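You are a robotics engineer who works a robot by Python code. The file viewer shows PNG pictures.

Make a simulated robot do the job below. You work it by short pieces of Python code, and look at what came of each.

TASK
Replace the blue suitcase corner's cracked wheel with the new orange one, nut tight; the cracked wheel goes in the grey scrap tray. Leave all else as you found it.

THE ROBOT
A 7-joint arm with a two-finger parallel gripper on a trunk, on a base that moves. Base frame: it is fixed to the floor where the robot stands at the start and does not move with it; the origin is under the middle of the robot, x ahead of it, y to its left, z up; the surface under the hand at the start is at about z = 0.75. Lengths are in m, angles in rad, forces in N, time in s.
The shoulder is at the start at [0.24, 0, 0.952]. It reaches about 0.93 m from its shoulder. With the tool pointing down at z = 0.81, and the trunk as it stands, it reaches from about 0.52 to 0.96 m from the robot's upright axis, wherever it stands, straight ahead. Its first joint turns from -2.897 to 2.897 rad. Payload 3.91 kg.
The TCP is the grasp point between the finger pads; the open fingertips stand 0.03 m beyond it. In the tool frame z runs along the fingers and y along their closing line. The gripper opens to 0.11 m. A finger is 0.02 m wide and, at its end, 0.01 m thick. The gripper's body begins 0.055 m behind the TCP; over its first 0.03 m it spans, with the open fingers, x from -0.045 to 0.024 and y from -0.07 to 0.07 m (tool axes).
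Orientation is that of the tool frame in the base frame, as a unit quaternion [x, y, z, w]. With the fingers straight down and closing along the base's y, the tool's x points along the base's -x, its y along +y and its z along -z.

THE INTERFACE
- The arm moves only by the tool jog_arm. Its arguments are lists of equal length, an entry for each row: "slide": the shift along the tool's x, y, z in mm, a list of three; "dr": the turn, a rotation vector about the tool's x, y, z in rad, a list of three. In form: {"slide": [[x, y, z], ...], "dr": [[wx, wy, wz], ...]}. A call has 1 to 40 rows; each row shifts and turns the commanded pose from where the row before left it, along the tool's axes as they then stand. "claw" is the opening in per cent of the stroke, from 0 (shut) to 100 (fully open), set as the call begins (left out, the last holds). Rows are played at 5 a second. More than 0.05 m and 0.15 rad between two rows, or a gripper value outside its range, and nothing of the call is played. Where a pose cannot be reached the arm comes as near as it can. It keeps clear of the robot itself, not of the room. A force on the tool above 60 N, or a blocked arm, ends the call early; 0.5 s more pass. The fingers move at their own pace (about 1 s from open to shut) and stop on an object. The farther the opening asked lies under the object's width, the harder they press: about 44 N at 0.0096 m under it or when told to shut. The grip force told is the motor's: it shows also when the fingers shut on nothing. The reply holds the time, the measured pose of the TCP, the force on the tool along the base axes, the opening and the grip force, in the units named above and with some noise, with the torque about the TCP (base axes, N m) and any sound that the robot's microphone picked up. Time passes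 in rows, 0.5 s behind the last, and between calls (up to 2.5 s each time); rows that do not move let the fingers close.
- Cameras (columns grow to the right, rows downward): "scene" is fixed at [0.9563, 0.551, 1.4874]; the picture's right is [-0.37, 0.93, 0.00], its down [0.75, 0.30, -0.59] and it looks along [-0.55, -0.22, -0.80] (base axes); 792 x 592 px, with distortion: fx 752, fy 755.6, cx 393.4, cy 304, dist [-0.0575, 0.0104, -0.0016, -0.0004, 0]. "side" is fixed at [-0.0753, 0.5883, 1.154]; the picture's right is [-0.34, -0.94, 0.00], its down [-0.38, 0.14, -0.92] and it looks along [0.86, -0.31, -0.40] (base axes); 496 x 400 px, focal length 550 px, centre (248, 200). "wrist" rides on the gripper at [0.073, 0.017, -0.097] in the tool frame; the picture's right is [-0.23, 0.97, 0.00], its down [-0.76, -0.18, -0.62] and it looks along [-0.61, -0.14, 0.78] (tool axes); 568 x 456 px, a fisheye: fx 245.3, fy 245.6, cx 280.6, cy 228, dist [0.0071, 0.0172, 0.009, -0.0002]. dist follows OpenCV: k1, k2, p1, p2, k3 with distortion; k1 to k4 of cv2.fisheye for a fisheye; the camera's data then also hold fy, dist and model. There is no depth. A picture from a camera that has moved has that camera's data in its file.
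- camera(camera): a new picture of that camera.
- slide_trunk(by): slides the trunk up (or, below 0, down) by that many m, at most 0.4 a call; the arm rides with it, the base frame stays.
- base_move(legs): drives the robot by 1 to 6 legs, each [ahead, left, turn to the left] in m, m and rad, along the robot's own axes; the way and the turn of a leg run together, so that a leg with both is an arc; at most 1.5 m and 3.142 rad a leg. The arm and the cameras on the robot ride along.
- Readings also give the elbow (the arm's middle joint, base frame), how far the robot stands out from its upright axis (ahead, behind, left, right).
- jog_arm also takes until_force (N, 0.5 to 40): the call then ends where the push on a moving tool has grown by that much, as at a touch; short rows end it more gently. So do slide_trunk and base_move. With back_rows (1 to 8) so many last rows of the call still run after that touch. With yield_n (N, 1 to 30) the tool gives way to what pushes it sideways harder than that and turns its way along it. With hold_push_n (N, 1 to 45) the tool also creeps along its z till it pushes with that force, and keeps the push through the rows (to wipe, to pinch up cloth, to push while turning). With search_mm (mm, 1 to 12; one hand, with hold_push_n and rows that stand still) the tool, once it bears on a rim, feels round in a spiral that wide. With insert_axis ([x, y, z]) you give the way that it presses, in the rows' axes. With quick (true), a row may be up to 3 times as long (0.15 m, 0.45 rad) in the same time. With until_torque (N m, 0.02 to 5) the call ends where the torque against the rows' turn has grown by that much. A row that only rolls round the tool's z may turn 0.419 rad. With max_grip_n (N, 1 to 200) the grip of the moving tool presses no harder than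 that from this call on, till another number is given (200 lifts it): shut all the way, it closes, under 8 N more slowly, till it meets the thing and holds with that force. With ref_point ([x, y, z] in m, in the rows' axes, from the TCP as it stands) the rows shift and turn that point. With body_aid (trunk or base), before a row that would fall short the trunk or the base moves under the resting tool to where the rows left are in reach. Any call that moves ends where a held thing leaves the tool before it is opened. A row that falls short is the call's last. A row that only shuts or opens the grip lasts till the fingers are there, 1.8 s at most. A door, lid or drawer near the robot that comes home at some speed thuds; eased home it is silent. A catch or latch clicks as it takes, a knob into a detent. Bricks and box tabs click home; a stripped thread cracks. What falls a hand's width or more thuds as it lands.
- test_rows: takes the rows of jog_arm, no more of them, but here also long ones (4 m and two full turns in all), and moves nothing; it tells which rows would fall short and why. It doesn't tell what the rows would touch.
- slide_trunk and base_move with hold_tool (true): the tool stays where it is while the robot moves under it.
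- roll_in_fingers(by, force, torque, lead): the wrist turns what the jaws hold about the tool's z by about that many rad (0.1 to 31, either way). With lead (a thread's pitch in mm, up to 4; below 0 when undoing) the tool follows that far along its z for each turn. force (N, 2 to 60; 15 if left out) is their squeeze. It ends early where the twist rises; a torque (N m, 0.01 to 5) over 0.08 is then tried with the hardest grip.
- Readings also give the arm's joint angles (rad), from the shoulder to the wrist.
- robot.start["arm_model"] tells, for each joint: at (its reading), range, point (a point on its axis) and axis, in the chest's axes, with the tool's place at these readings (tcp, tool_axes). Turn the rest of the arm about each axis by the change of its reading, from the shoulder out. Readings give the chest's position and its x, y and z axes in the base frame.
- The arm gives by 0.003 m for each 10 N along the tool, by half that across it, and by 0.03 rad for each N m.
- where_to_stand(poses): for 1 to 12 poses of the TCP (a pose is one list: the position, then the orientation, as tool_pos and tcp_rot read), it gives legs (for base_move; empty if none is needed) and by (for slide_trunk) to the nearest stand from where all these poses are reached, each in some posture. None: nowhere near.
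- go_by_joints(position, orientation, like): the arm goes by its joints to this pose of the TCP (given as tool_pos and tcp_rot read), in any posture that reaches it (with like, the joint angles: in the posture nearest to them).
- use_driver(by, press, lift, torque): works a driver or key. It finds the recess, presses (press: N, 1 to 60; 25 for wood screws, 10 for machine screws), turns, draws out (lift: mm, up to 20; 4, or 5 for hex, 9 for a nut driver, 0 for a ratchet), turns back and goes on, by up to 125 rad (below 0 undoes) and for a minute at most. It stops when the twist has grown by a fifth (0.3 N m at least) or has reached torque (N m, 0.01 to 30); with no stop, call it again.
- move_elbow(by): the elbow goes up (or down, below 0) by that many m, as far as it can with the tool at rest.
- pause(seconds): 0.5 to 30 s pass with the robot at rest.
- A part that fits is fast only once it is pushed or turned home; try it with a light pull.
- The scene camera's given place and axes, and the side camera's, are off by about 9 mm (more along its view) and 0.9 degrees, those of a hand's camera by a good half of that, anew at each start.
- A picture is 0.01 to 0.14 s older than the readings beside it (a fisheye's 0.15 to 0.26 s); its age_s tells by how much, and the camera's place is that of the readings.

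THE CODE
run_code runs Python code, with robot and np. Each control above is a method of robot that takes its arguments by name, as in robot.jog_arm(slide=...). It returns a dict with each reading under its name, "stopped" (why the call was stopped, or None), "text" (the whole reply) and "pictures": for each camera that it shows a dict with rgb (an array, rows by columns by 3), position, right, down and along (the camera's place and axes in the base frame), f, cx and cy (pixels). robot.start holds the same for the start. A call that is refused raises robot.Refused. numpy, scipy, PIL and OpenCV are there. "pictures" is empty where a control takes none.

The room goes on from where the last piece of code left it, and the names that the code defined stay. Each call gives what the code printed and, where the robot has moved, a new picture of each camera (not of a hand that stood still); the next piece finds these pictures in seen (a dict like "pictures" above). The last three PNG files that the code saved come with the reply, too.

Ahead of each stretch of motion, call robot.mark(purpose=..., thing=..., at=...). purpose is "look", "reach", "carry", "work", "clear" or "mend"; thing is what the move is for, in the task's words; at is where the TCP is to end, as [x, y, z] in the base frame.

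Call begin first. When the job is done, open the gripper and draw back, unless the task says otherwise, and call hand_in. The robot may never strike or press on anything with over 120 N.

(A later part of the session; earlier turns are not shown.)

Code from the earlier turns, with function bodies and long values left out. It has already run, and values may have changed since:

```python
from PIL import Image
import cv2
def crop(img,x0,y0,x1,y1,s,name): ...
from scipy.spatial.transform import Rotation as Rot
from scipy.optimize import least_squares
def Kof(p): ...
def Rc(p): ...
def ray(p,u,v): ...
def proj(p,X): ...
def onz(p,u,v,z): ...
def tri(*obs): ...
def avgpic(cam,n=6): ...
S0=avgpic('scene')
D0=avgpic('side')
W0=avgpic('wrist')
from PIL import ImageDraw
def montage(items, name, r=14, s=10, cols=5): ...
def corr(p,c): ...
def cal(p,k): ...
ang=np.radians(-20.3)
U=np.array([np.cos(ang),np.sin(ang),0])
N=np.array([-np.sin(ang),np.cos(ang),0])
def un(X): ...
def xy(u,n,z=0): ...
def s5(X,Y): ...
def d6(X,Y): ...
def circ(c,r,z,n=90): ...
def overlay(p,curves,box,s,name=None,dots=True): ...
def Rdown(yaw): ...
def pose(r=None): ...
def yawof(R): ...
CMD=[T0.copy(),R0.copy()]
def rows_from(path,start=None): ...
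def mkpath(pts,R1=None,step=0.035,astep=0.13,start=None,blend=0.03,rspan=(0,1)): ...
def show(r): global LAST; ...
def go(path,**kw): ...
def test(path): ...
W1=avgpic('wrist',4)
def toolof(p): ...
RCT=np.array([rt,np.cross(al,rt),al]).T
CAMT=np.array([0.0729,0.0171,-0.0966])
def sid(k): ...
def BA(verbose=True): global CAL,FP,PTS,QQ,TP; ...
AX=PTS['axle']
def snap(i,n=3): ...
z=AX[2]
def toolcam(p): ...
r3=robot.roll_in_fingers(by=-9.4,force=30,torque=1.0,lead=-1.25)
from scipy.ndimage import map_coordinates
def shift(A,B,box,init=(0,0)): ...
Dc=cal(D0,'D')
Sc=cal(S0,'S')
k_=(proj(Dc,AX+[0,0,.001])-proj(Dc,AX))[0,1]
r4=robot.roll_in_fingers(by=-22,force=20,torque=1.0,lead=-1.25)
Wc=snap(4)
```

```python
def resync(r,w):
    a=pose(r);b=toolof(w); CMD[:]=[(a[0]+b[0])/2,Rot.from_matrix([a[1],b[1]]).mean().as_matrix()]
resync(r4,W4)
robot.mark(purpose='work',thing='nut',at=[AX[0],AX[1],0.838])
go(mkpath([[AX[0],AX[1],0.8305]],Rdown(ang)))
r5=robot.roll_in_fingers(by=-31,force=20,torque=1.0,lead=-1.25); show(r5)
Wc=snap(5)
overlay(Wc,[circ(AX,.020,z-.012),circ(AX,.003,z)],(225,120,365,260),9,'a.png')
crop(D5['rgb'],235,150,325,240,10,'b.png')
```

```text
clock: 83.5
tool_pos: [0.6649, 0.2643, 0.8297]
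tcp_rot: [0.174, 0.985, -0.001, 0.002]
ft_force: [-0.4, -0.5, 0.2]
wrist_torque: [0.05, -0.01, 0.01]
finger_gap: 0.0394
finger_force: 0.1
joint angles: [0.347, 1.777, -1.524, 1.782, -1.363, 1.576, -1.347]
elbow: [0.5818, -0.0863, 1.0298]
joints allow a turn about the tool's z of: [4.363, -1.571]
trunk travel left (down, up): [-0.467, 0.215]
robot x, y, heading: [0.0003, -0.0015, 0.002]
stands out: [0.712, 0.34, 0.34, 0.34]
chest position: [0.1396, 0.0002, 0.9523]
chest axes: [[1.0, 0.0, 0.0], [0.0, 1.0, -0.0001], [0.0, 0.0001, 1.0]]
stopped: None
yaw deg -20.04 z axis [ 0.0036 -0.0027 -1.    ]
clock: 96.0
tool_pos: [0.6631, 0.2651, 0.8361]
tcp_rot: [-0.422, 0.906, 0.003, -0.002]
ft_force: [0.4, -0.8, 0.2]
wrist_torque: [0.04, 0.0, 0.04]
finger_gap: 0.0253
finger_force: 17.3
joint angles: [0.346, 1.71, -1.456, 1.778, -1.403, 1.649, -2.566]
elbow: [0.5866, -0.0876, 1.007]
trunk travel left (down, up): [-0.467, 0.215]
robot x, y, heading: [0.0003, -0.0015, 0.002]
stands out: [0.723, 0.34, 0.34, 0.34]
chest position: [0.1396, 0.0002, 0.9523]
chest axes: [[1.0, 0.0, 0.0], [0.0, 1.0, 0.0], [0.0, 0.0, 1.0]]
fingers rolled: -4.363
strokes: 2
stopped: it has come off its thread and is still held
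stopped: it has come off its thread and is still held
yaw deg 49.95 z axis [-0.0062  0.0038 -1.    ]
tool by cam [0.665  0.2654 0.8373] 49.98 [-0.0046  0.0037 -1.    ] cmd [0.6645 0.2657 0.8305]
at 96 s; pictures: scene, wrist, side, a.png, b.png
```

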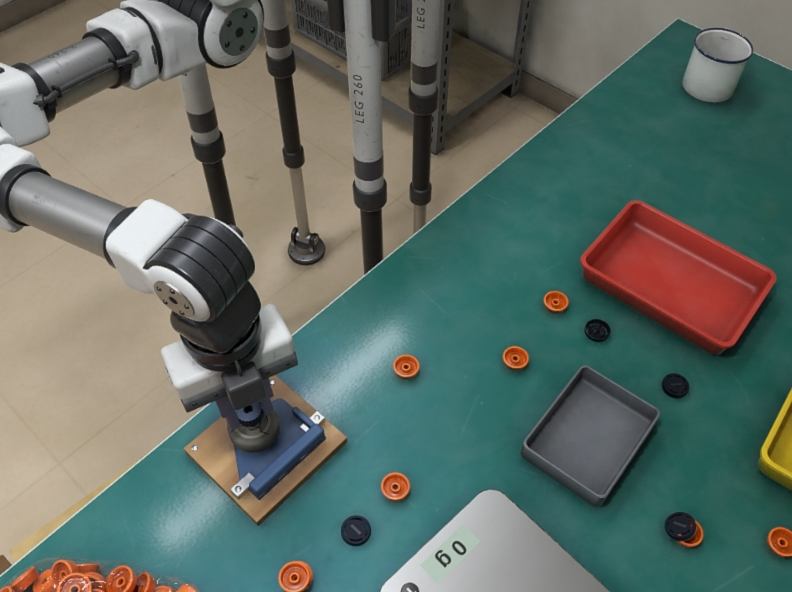

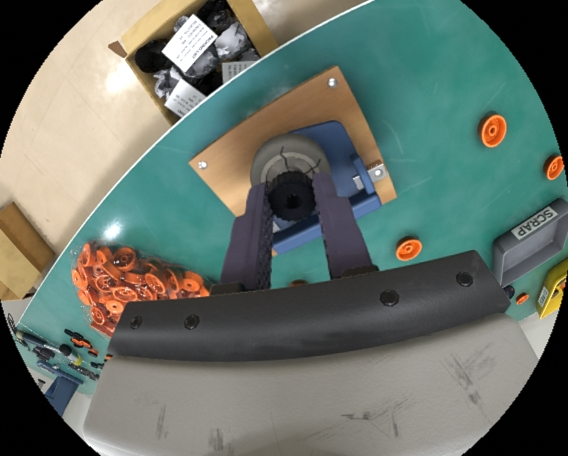

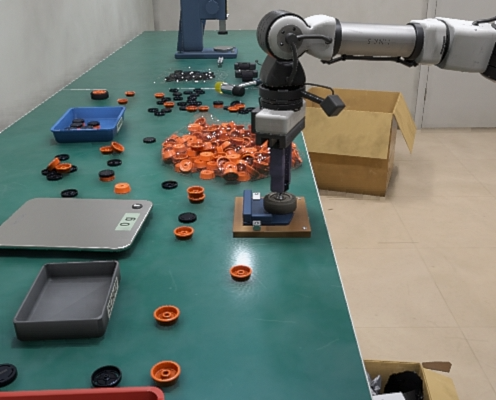

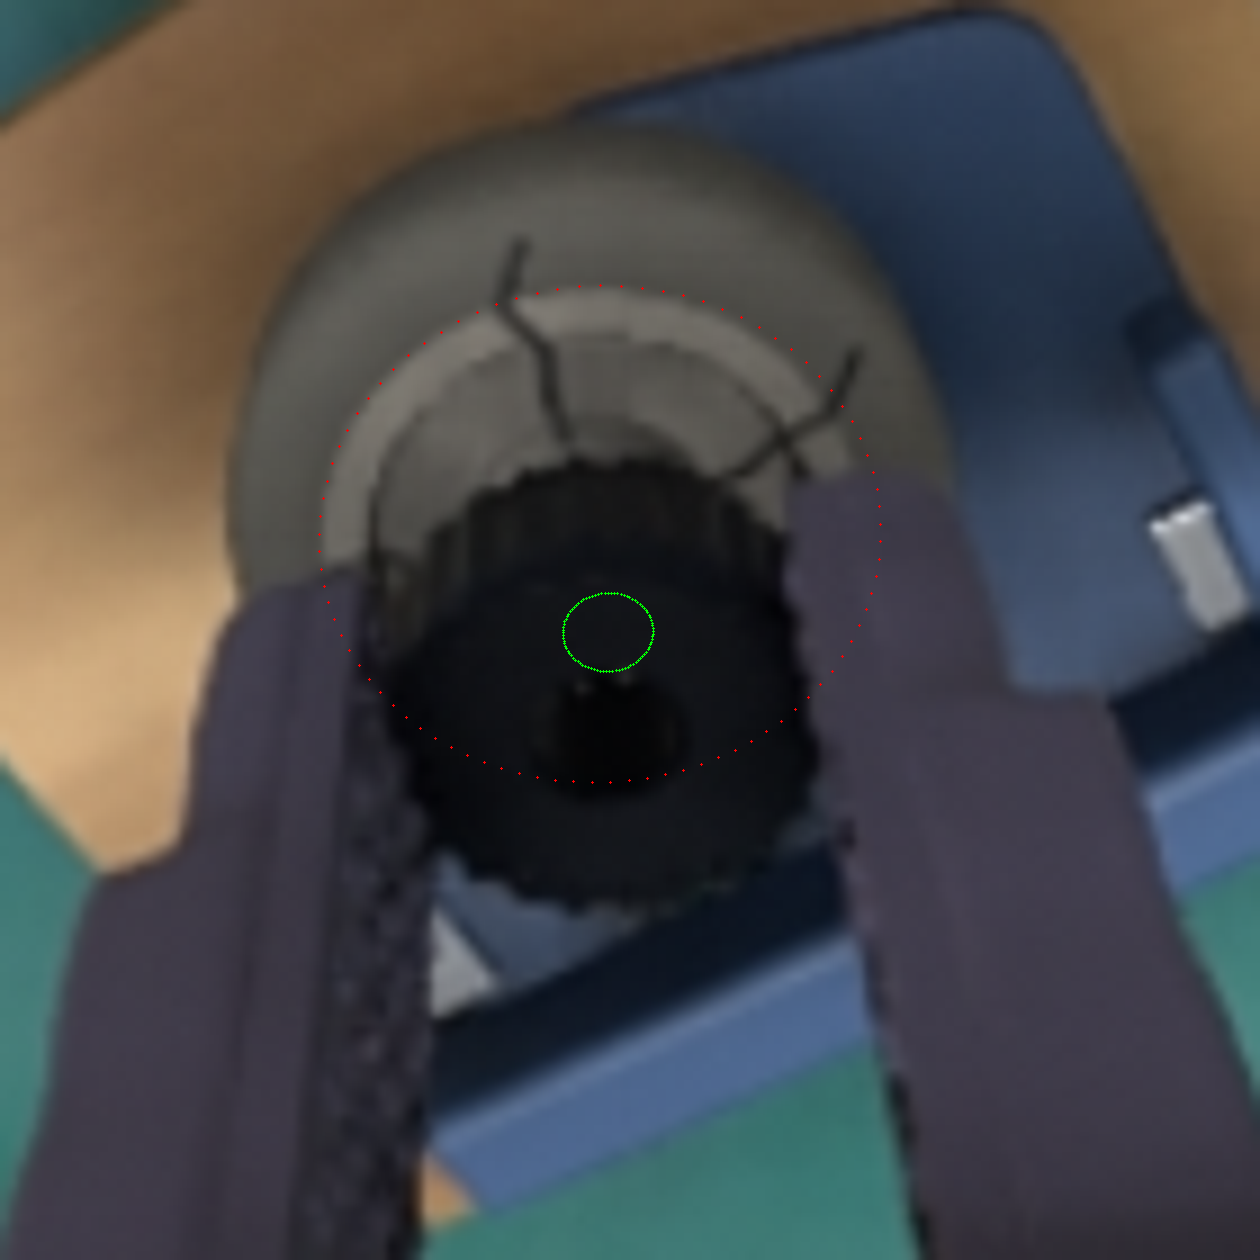

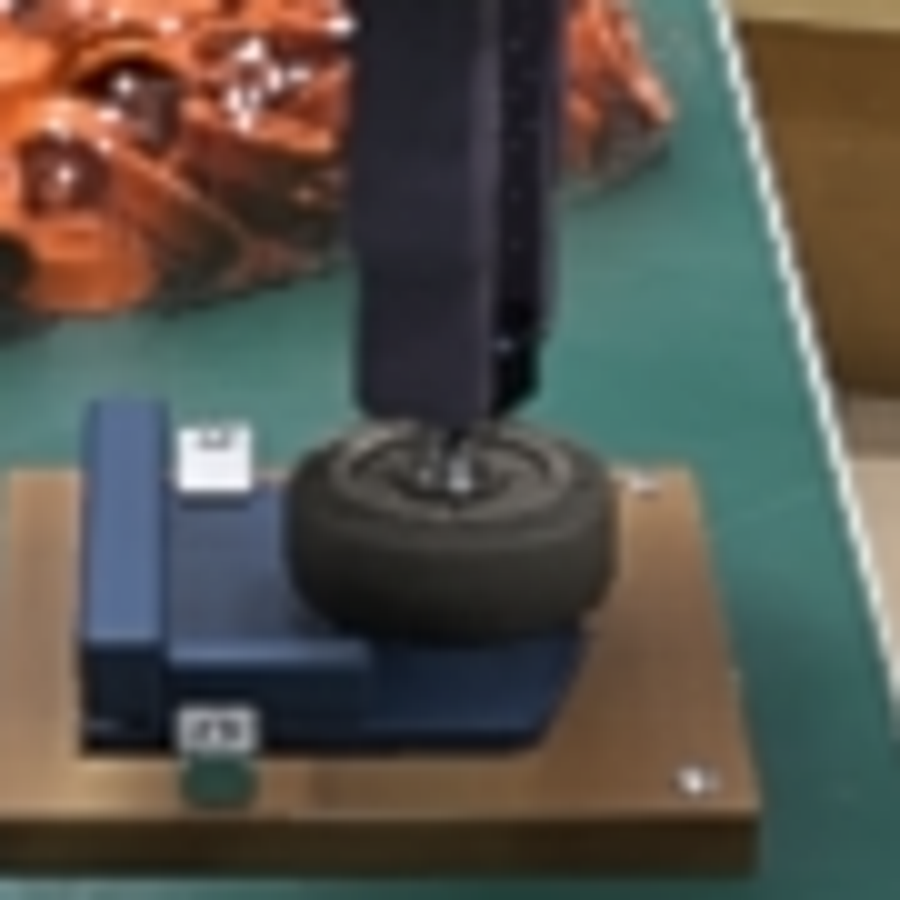

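```python
def ortho(p,z,u0,u1,n0,n1,res=0.002,grid=0.1):
    us=np.arange(u0,u1,res); ns=np.arange(n1,n0,-res); uu,nn=np.meshgrid(us,ns)
    X=uu.reshape(-1,1)*U+nn.reshape(-1,1)*N+[0,0,z]
    q=proj(p,X).astype(np.float32); c=(X-p['position'])@Rc(p)
    if p.get('model')!='fisheye': q[(c[:,2]<=0.05)|(np.hypot(c[:,0],c[:,1])>0.8*c[:,2])]=-10
    im=Image.fromarray(cv2.remap(p['rgb'],q[:,0].reshape(uu.shape),q[:,1].reshape(uu.shape),cv2.INTER_CUBIC)); d=ImageDraw.Draw(im)
    if grid:
        for u in np.arange(np.ceil(u0/grid),u1/grid)*grid:
            d.text(((u-u0)/res+2,2),f'{u:.2f}',fill=(255,255,0))
            for n in np.arange(np.ceil(n0/grid),n1/grid)*grid:
                x,y=(u-u0)/res,(n1-n)/res; d.line([x-3,y,x+3,y],fill=(255,255,0));d.line([x,y-3,x,y+3],fill=(255,255,0))
        for n in np.arange(np.ceil(n0/grid),n1/grid)*grid: d.text((2,(n1-n)/res),f'{n:.2f}',fill=(255,255,0))
    return im
Wc0,Wc1,Wc2,Wc5=[cal(w,'W') for w in (W0,W1,W2,W5)]
X,e=tri((Wc1,204.5,200.5),(Wc5,125,59),(Dc,421,364)); print('box top far-out corner',un(X),e)
X,e=tri((Wc1,191,208),(Wc5,108,47),(Dc,451,362)); print('flap tip',un(X),e)
crop(W5['rgb'],80,0,300,150,6,'c.png')
ims=[ortho(w,0.25,-0.3,2.5,-0.7,0.6,res=0.004) for w in (Wc0,Wc1,Wc5,Dc)]
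M=Image.new('RGB',(1400,650))
for i,im in enumerate(ims): M.paste(im,((i%2)*700,(i//2)*325))
M.save('a.png')
ims=[ortho(w,0.755,0,1.8,0.3,1.2,res=0.0025) for w in (Wc1,Wc5,Sc,Dc)]
M=Image.new('RGB',(1440,720))
for i,im in enumerate(ims): M.paste(im,((i%2)*720,(i//2)*360))
M.save('b.png')
NW=onz(Dc,99.3,94.3,0.761); print(NW,un(NW))
def P7(X,yaw): return list(map(float,X))+Rot.from_matrix(Rdown(yaw)).as_quat().tolist()
print(robot.where_to_stand(poses=[P7([NW[0],NW[1],0.785],ang+np.pi/2)])['text'])
print(robot.where_to_stand(poses=[P7([NW[0],NW[1],0.785],ang+np.pi/2),P7([AX[0],AX[1],0.805],ang+np.pi/2)])['text'])
```

```text
box top far-out corner [0.8837 0.0797 0.1415] [0.0032, 0.0052, 0.002]
flap tip [ 0.9178 -0.0121  0.1162] [0.0007, 0.005, 0.0052]
[1.6273 0.4517 0.761 ] [1.3695 0.9882 0.761 ]
legs: None
by: None
legs: None
by: None
at 96 s; pictures: scene, wrist, side, c.png, a.png, b.png
```

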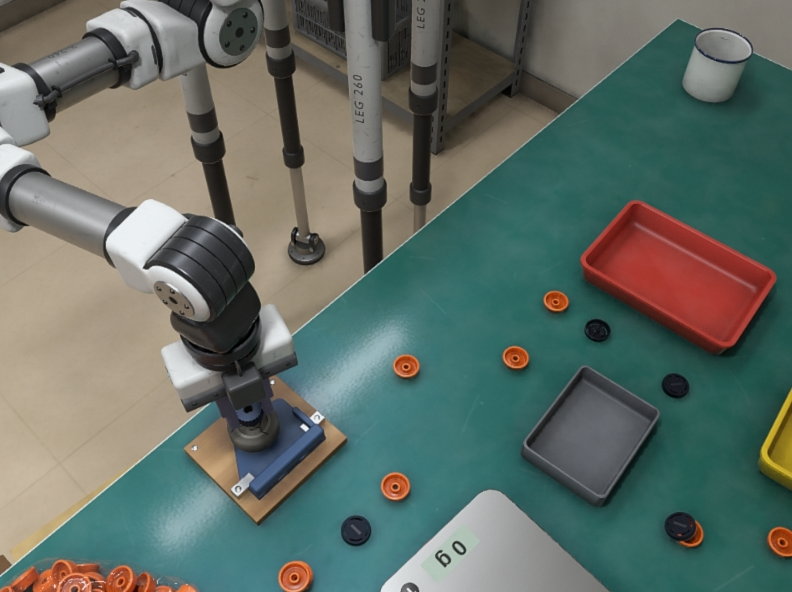

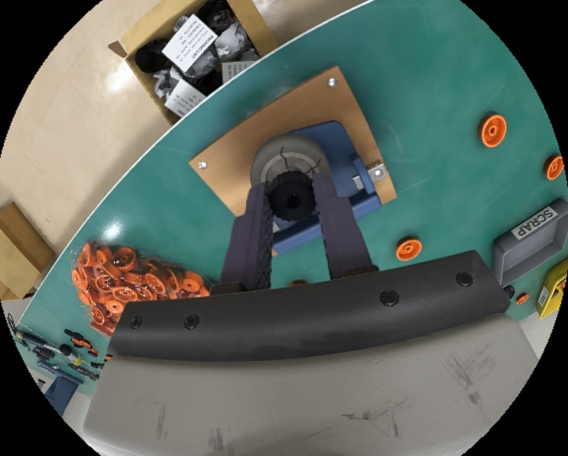

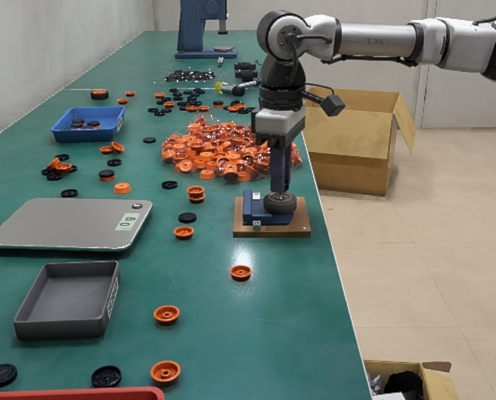

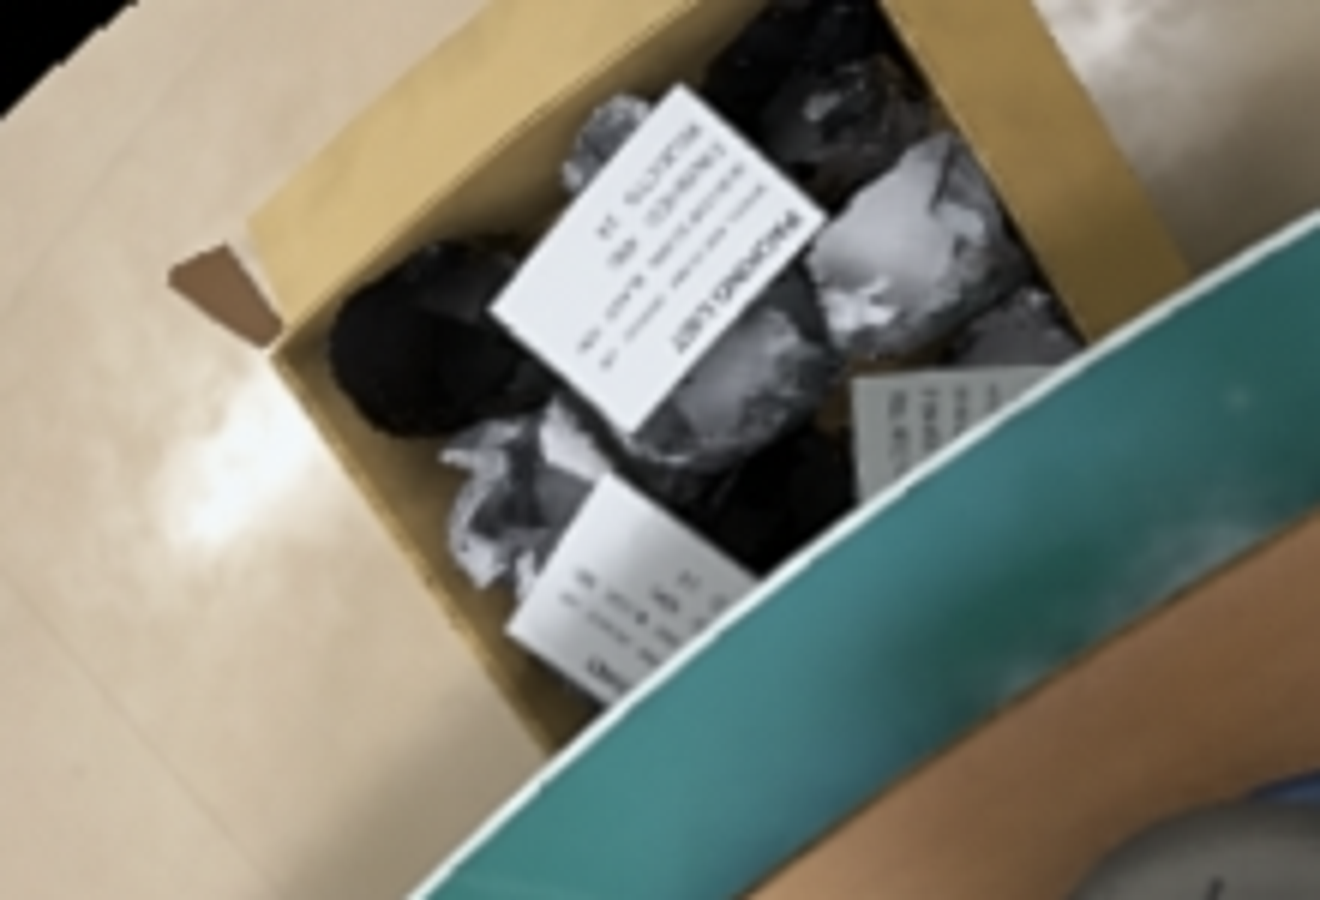

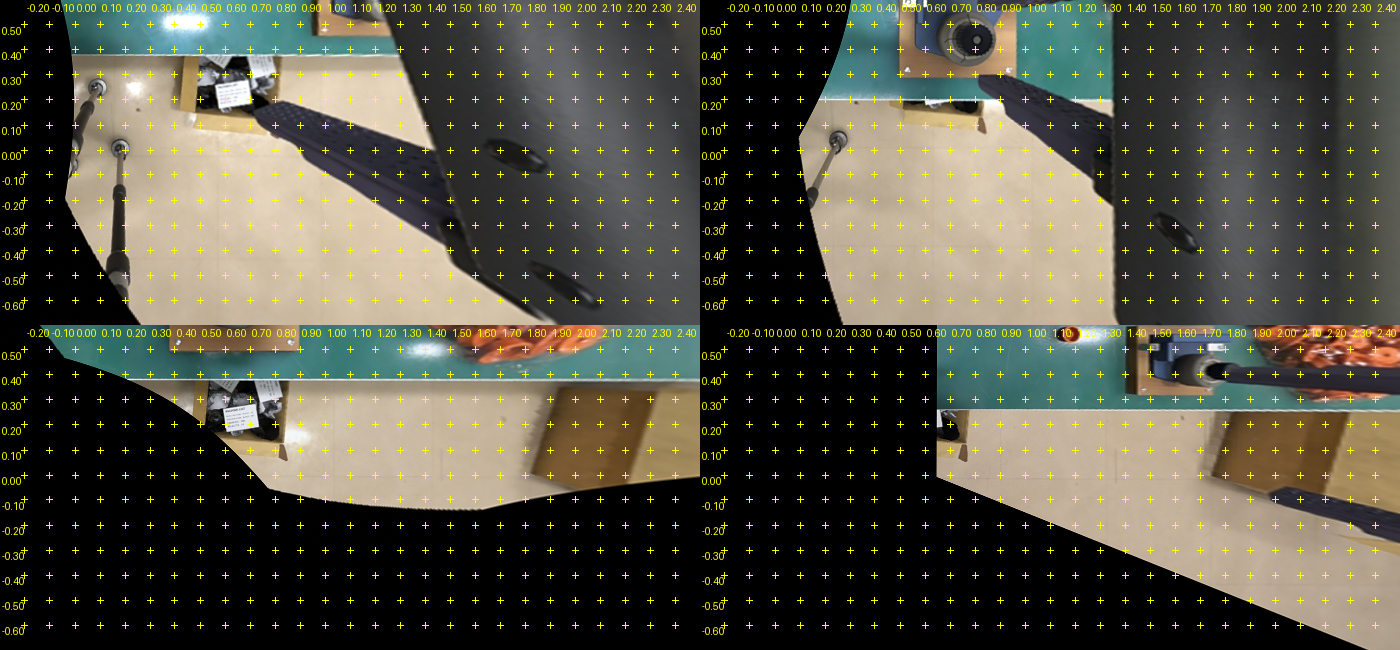

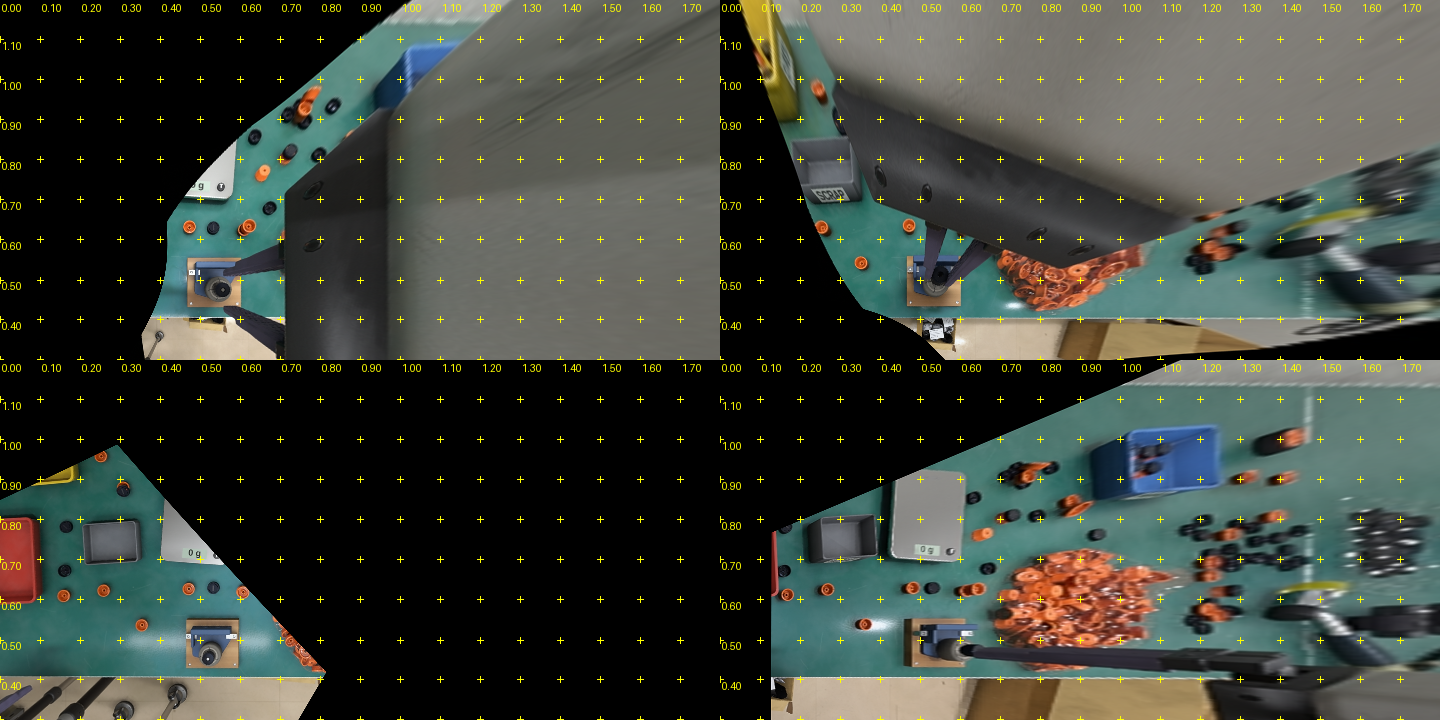

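```python
a=un(AX); print(a)
ims=[ortho(w,zz,a[0]-.07,a[0]+.07,a[1]-.07,a[1]+.07,res=0.0003,grid=0.01) for zz in (0.778,0.783) for w in (QQ['W1'],Wc5,Sc)]
w_=ims[0].size[0]; M=Image.new('RGB',(3*w_,2*w_))
for i,im in enumerate(ims): M.paste(im,((i%3)*w_,(i//3)*w_))
M.save('a.png')
resync(r5,W5)
NS=xy(0.65,0.48); print(NS)
test(mkpath([[AX[0],AX[1],0.862],[NS[0],NS[1],0.862],[NS[0],NS[1],0.79]],Rdown(np.radians(30))))
test(mkpath([[AX[0],AX[1],0.862],[NS[0],NS[1],0.862],[NS[0],NS[1],0.79]],Rdown(np.radians(50))))
tc=toolcam(W5)
overlay(tc,[circ([0,0],.0138,.021),circ([0,0],.0138,.032),circ([0,0],.0045,.021)],(245,150,340,240),12,'b.png')
```

```text
[0.531  0.4798 0.8049]
[0.7762 0.2247 0.    ]
8 every row is in reach
8 every row is in reach
at 96 s; pictures: scene, wrist, side, a.png, b.png
```

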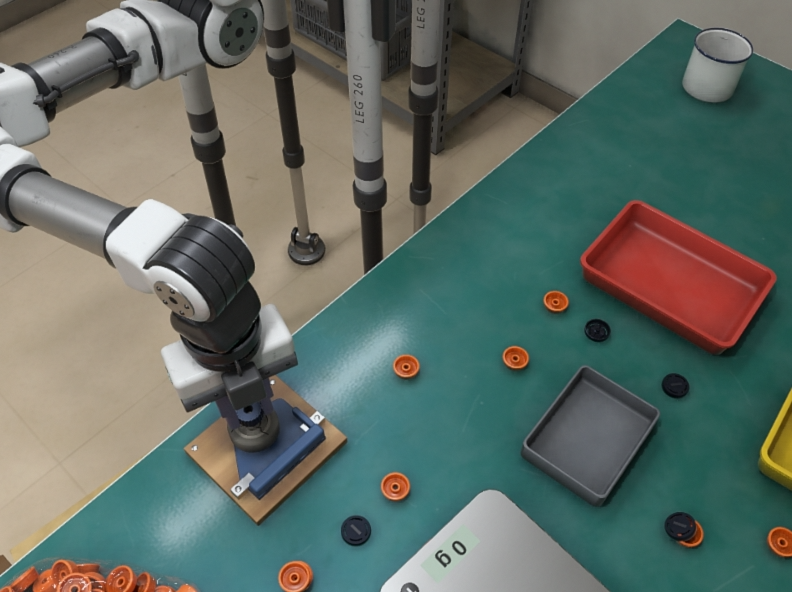

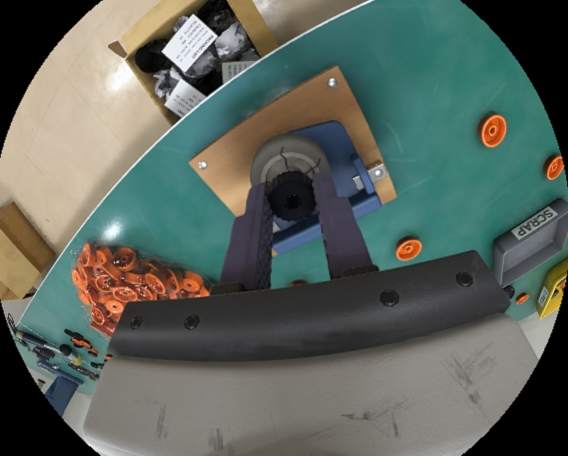

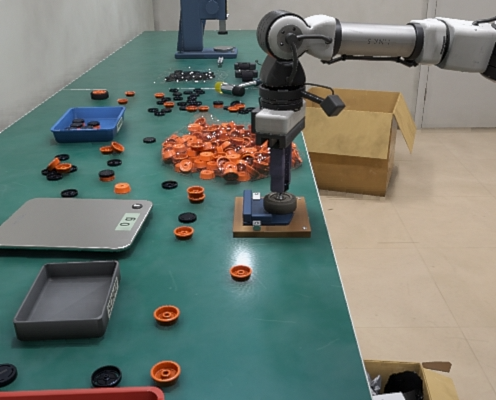

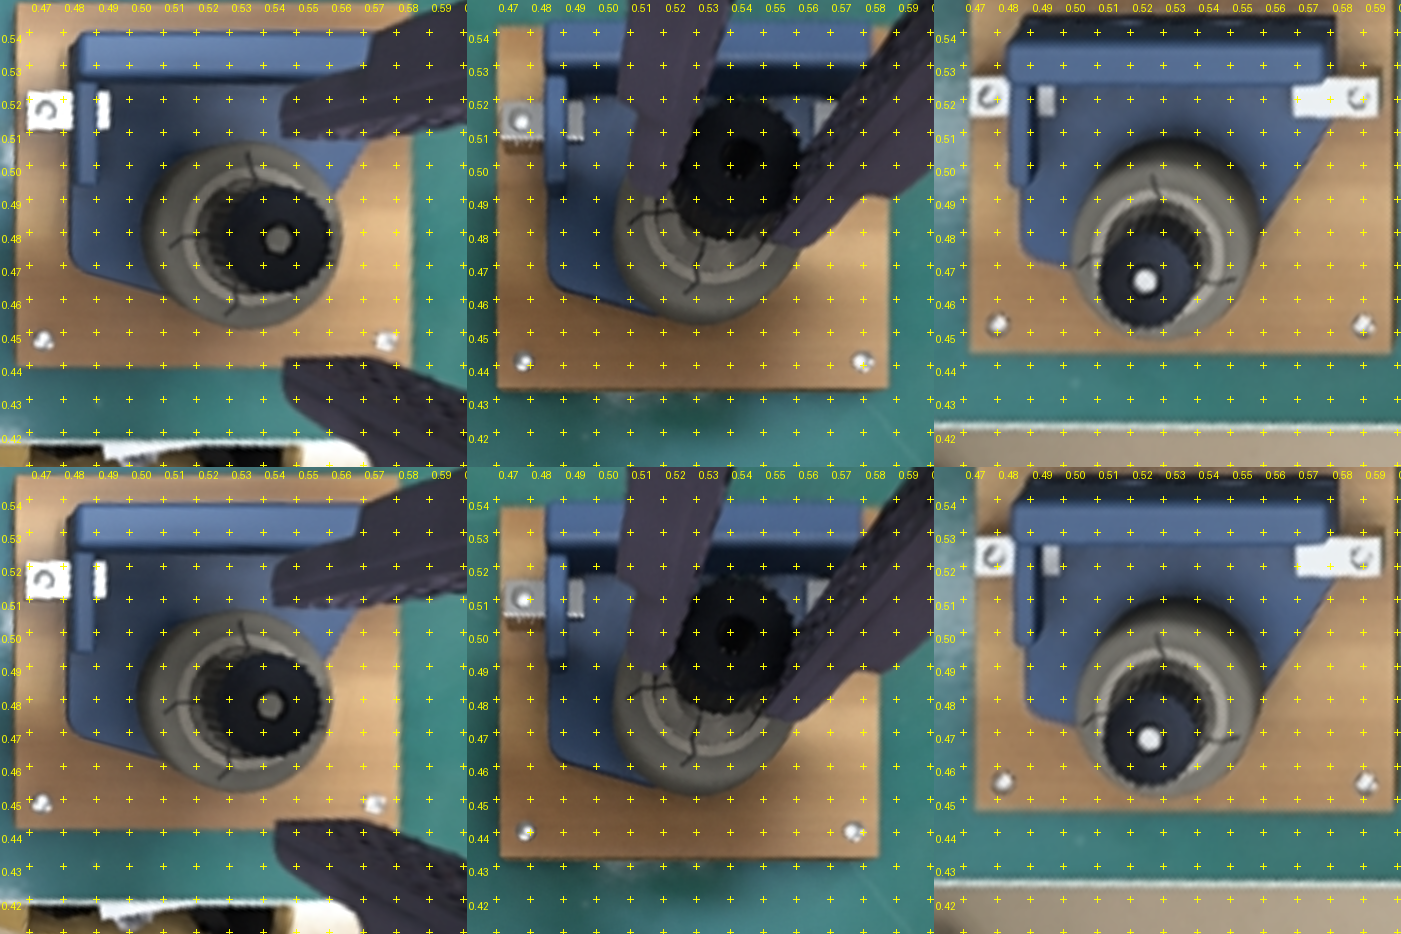

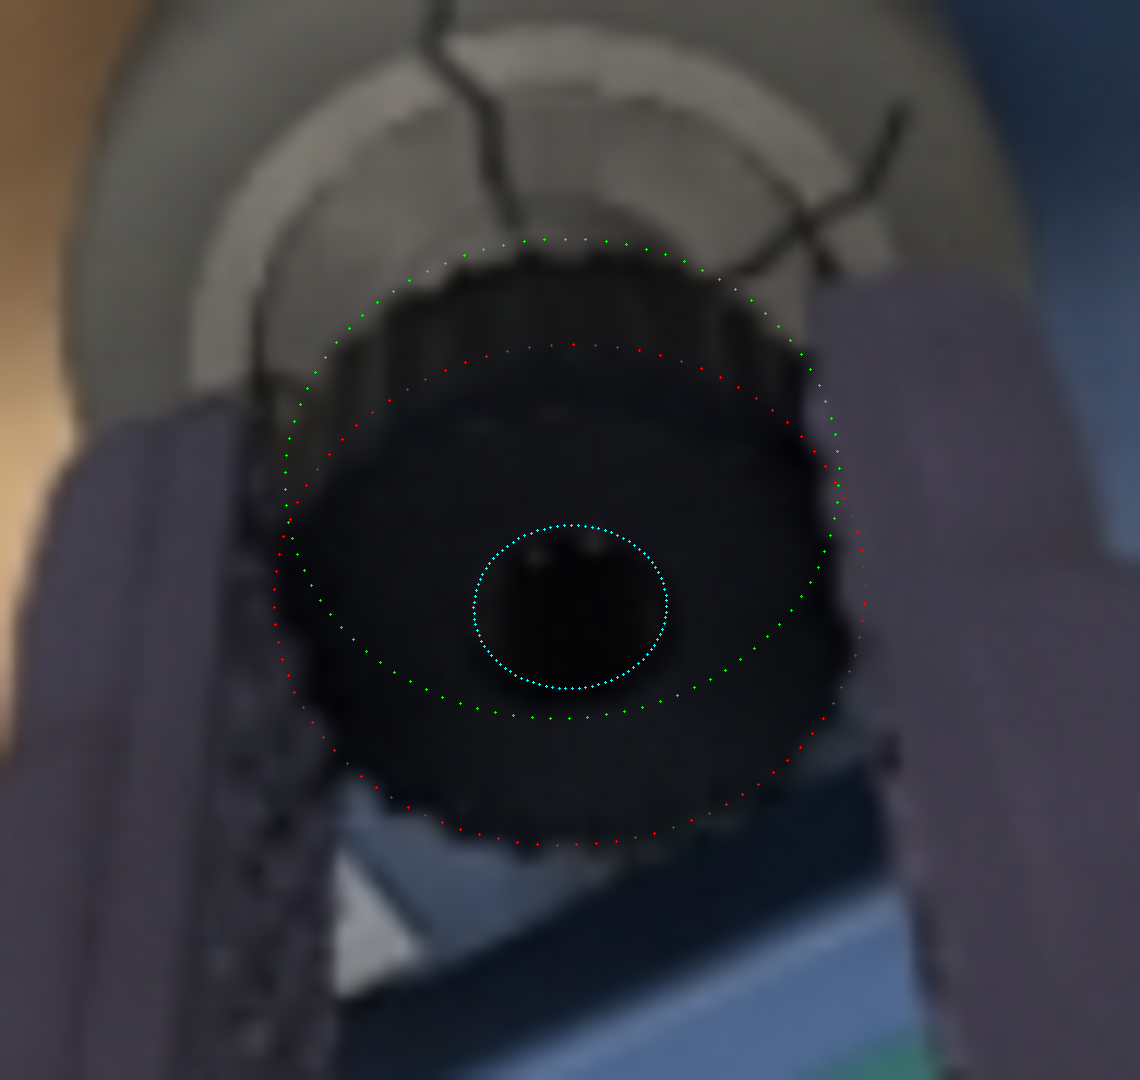

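```python
robot.mark(purpose='carry',thing='nut',at=[NS[0],NS[1],0.781])
go(mkpath([[AX[0],AX[1],0.858],[NS[0],NS[1],0.85],[NS[0],NS[1],0.789]],Rdown(np.radians(28)),step=0.025,blend=0.025,rspan=(0.1,0.95)))
r6=go(mkpath([[NS[0],NS[1],0.778]],step=0.002),until_force=3)
Wc=snap(6)
overlay(toolcam(W6),[circ([0,0],.0138,.021),circ([0,0],.0138,.032),circ([0,0],.0045,.021)],(245,150,340,240),10,'a.png')
```

```text
clock: 98.5
tool_pos: [0.7769, 0.2245, 0.7882]
tcp_rot: [-0.245, 0.97, 0.001, 0.002]
ft_force: [0.5, -0.6, -0.7]
wrist_torque: [-0.01, 0.0, -0.03]
finger_gap: 0.0251
finger_force: 42.5
joint angles: [0.34, 1.653, -1.557, 1.464, -1.491, 1.592, -2.51]
elbow: [0.5897, -0.0852, 0.9841]
joints allow a turn about the tool's z of: [5.585, -0.349]
trunk travel left (down, up): [-0.467, 0.215]
robot x, y, heading: [0.0003, -0.0015, 0.002]
stands out: [0.825, 0.34, 0.34, 0.34]
chest position: [0.1396, 0.0002, 0.9523]
chest axes: [[1.0, 0.0, 0.0], [0.0, 1.0, 0.0001], [0.0, -0.0001, 1.0]]
stopped: None
yaw deg 28.35 z axis [ 0.0034  0.0029 -1.    ]
clock: 100.2
tool_pos: [0.7774, 0.2242, 0.7844]
tcp_rot: [-0.246, 0.969, 0.001, 0.002]
ft_force: [-0.6, 0.0, 0.2]
wrist_torque: [0.01, 0.03, -0.02]
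finger_gap: 0.0251
finger_force: 42.6
joint angles: [0.339, 1.648, -1.562, 1.468, -1.496, 1.585, -2.508]
elbow: [0.5898, -0.0866, 0.9804]
joints allow a turn about the tool's z of: [5.585, -0.349]
trunk travel left (down, up): [-0.467, 0.215]
robot x, y, heading: [0.0003, -0.0015, 0.002]
stands out: [0.824, 0.34, 0.34, 0.34]
chest position: [0.1396, 0.0002, 0.9523]
chest axes: [[1.0, 0.0, 0.0], [0.0, 1.0, 0.0], [0.0, 0.0, 1.0]]
stopped in row 6: the force on the tool changed by as much as was asked; the commanded pose now lies on the row's line, as far along as the tool got
stopped: stopped in row 6: the force on the tool changed by as much as was asked; the commanded pose now lies on the row's line, as far along as the tool got
yaw deg 28.49 z axis [ 0.0034  0.0029 -1.    ]
tool by cam [0.7766 0.2247 0.7849] 28.45 [ 0.0028  0.001  -1.    ] cmd [0.7774 0.2242 0.7844]
at 100 s; pictures: scene, wrist, side, a.png
```

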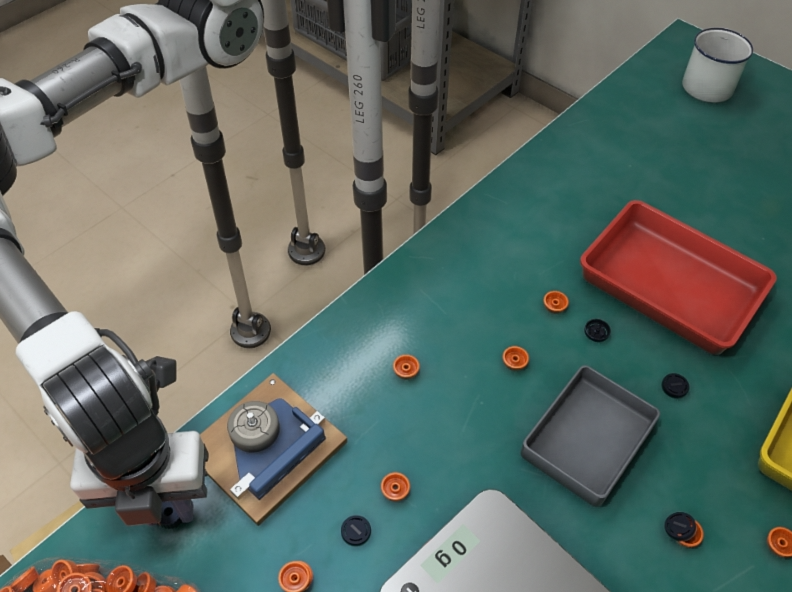

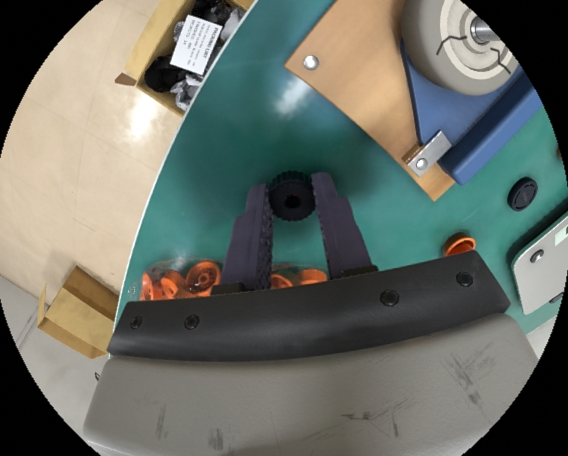

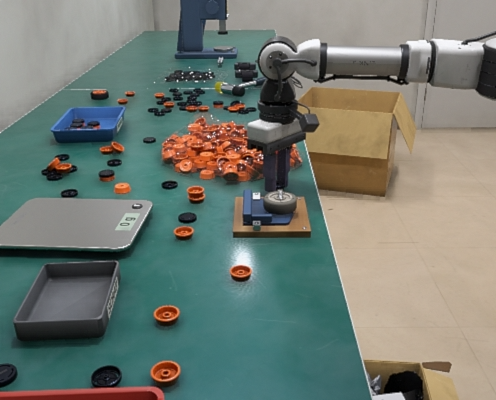

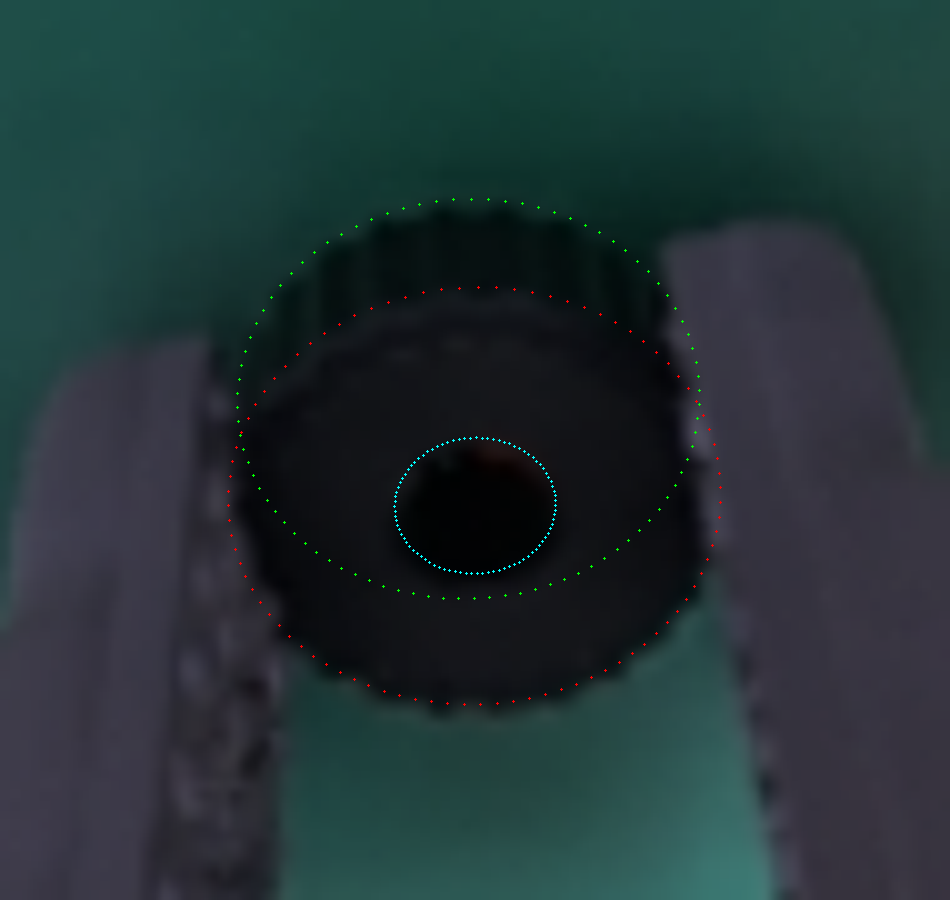

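```python
b1=PTS['bc1']; b2=PTS['bc2']
for b,v in ((b1,237.2),(b2,237.1)):
    zs=np.linspace(0.745,0.762,100); vv=proj(Dc,np.c_[np.tile(b[:2],(100,1)),zs])[:,1]; print('table z',np.interp(-v,-vv,zs))
crop(W6['rgb'],380,0,560,130,7,'a.png'); crop(S6['rgb'],215,390,290,460,12,'b.png')
g=lambda im:(255*(im/255.)**0.5).astype(np.uint8)
M=np.hstack([g(d['rgb'][170:215,258:302]) for d in (D2,D4,D5)]); crop(M,0,0,M.shape[1],M.shape[0],11,'c.png')
```

```text
table z 0.7509908680572599
table z 0.750413715883607
at 100 s; pictures: a.png, b.png, c.png
```

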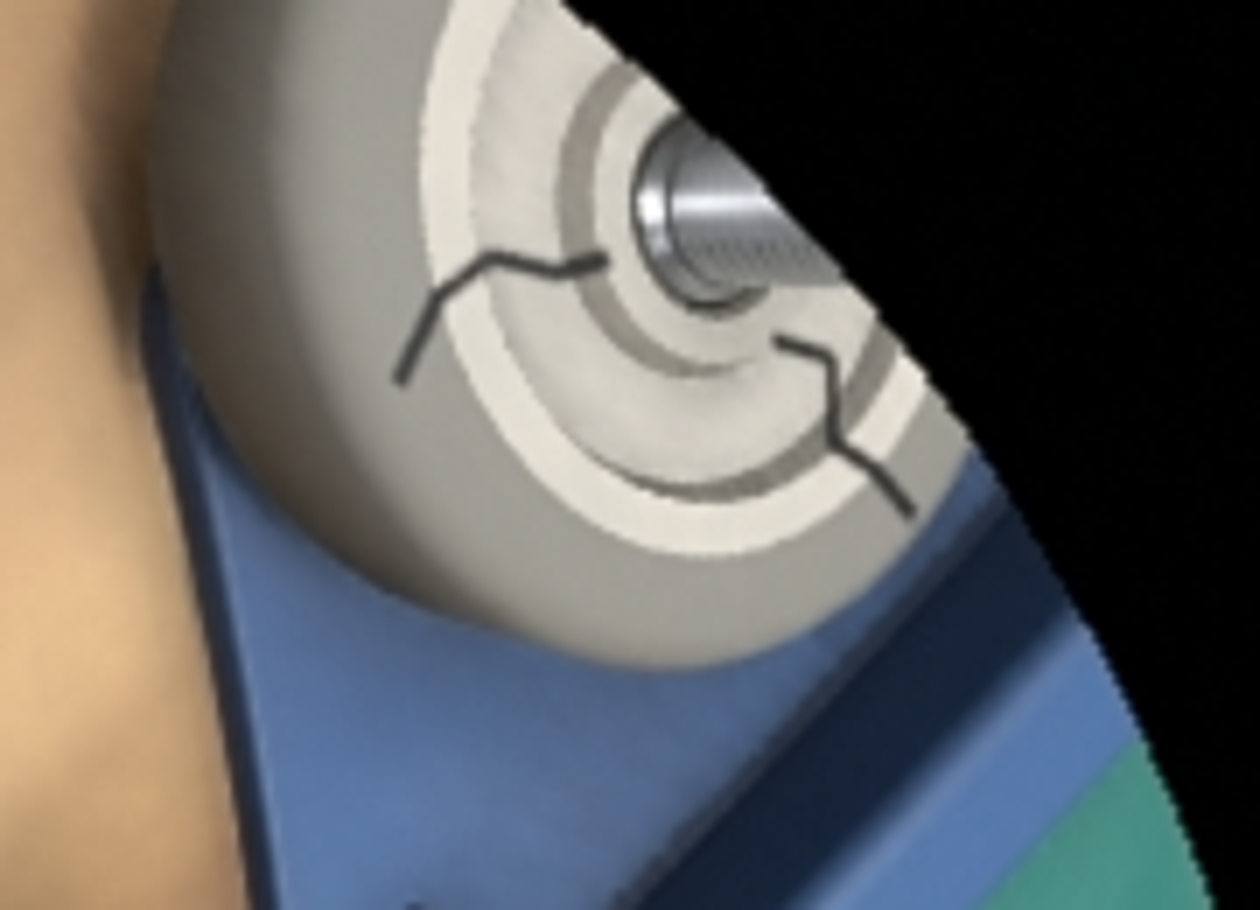

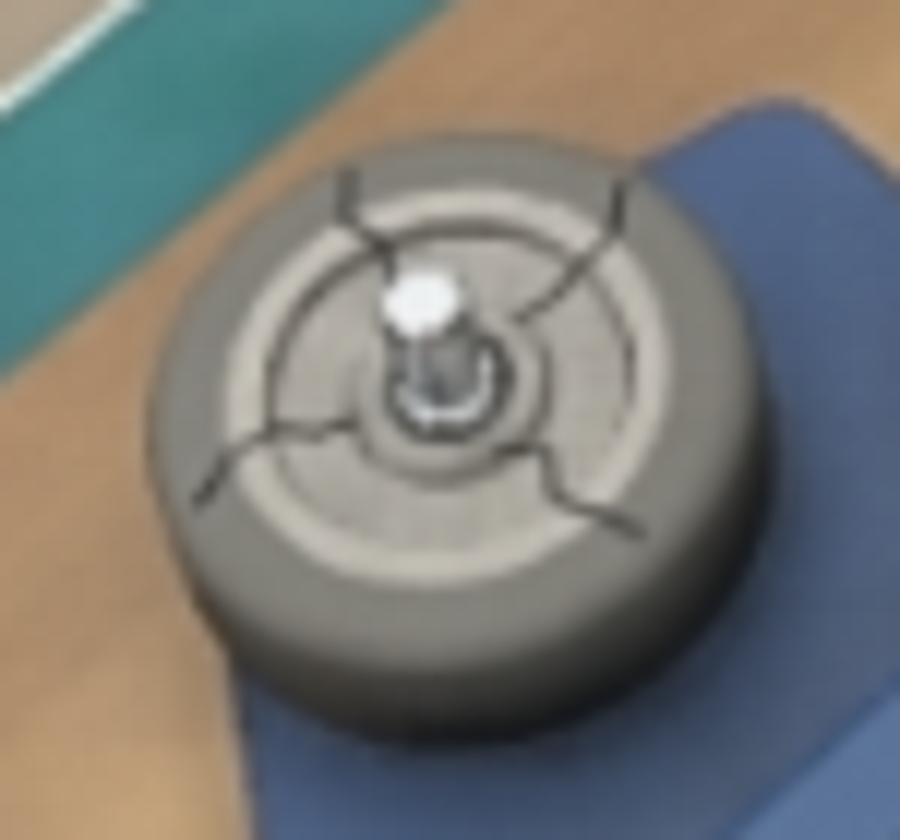

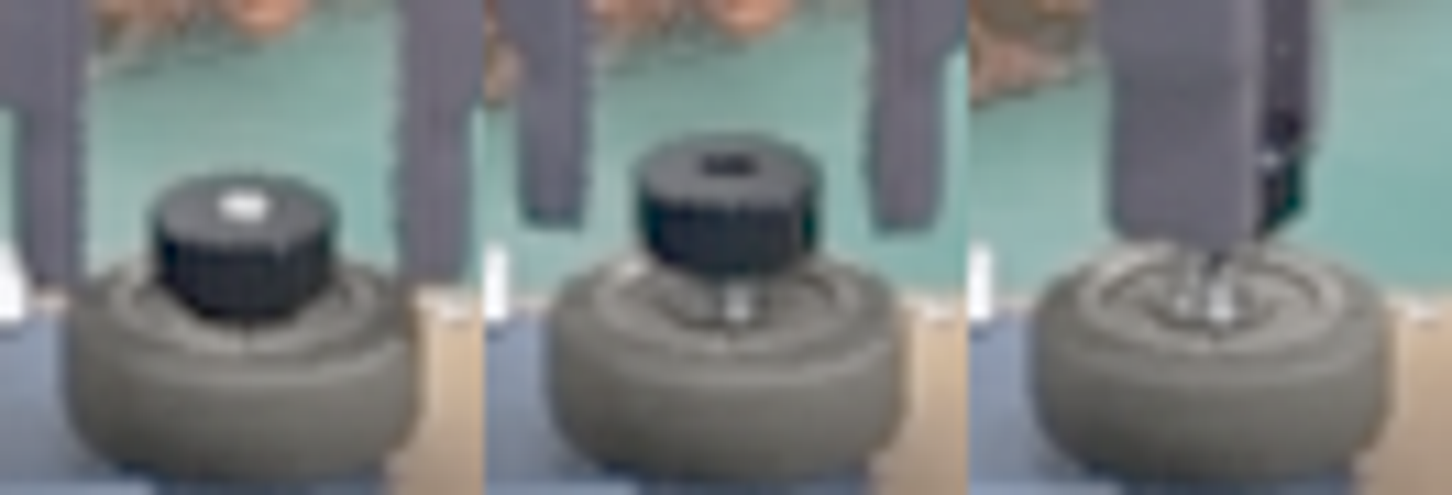

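```python
CMD[:]=[np.array([0.7768,0.2245,0.7846]),Rdown(np.radians(28.3))]
CMD[1]=Rot.from_matrix([CMD[1],pose(r6)[1],toolof(W6)[1]]).mean().as_matrix()
NUT=CMD[0].copy()
robot.mark(purpose='clear',thing='nut',at=[NUT[0],NUT[1],NUT[2]])
go([tuple(CMD)],claw=36)
robot.mark(purpose='reach',thing='cracked wheel',at=[AX[0],AX[1],0.805])
r7=go(mkpath([[NUT[0],NUT[1],0.858],[AX[0],AX[1],0.858],[AX[0],AX[1],0.83]],Rdown(np.radians(15)),step=0.025,blend=0.025,rspan=(0.15,0.9)),claw=58)
Wc=snap(7)
T,R=toolof(W7)
def fingers(T,R,gap,zt):
    out=[]
    for s in (-1,1):
        c=[(-.01,0),(.01,0),(.01,.01),(-.01,.01),(-.01,0)]
        for a,b in zip(c[:-1],c[1:]):
            for t in np.linspace(0,1,10):
                p=T+R@np.array([a[0]+(b[0]-a[0])*t,s*(gap/2+a[1]+(b[1]-a[1])*t),0.03]); p[2]=zt; out.append(p)
    return np.array(out)
overlay(Wc,[circ(AX,.020,z-.012),circ(AX,.003,z),fingers(T,R,0.064,0.778)],(200,90,400,260),7,'a.png')
crop(S7['rgb'],140,470,230,550,10,'b.png')
```

```text
clock: 100.9
tool_pos: [0.7774, 0.2242, 0.7843]
tcp_rot: [-0.246, 0.969, 0.001, 0.002]
ft_force: [0.0, 0.1, -0.1]
mean force: [-0.09, -0.17, 0.47]
wrist_torque: [0.0, 0.04, 0.02]
finger_gap: 0.0399
finger_force: 0.0
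joint angles: [0.339, 1.648, -1.562, 1.468, -1.496, 1.585, -2.508]
elbow: [0.5898, -0.0866, 0.9804]
joints allow a turn about the tool's z of: [5.585, -0.349]
trunk travel left (down, up): [-0.467, 0.215]
robot x, y, heading: [0.0003, -0.0015, 0.002]
stands out: [0.824, 0.34, 0.34, 0.34]
chest position: [0.1396, 0.0002, 0.9523]
chest axes: [[1.0, 0.0, 0.0], [0.0, 1.0, 0.0], [0.0, 0.0, 1.0]]
stopped: None
yaw deg 28.49 z axis [ 0.0034  0.0029 -1.    ]
clock: 103.6
tool_pos: [0.6648, 0.265, 0.8282]
tcp_rot: [-0.129, 0.992, 0.002, 0.001]
ft_force: [0.5, 0.8, -0.1]
wrist_torque: [0.01, -0.01, -0.04]
finger_gap: 0.0637
finger_force: 0.0
joint angles: [0.349, 1.738, -1.496, 1.787, -1.391, 1.604, -1.953]
elbow: [0.5873, -0.0902, 1.016]
joints allow a turn about the tool's z of: [5.061, -1.047]
trunk travel left (down, up): [-0.467, 0.215]
robot x, y, heading: [0.0003, -0.0015, 0.002]
stands out: [0.711, 0.34, 0.34, 0.34]
chest position: [0.1395, 0.0002, 0.9523]
chest axes: [[1.0, 0.0, 0.0001], [0.0, 1.0, 0.0], [-0.0001, 0.0, 1.0]]
stopped: None
yaw deg 14.82 z axis [ 0.0015  0.0042 -1.    ]
tool by cam [0.6636 0.2656 0.8293] 14.96 [ 0.003   0.0021 -1.    ] cmd [0.6645 0.2657 0.83  ]
at 104 s; pictures: scene, wrist, side, a.png, b.png
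```

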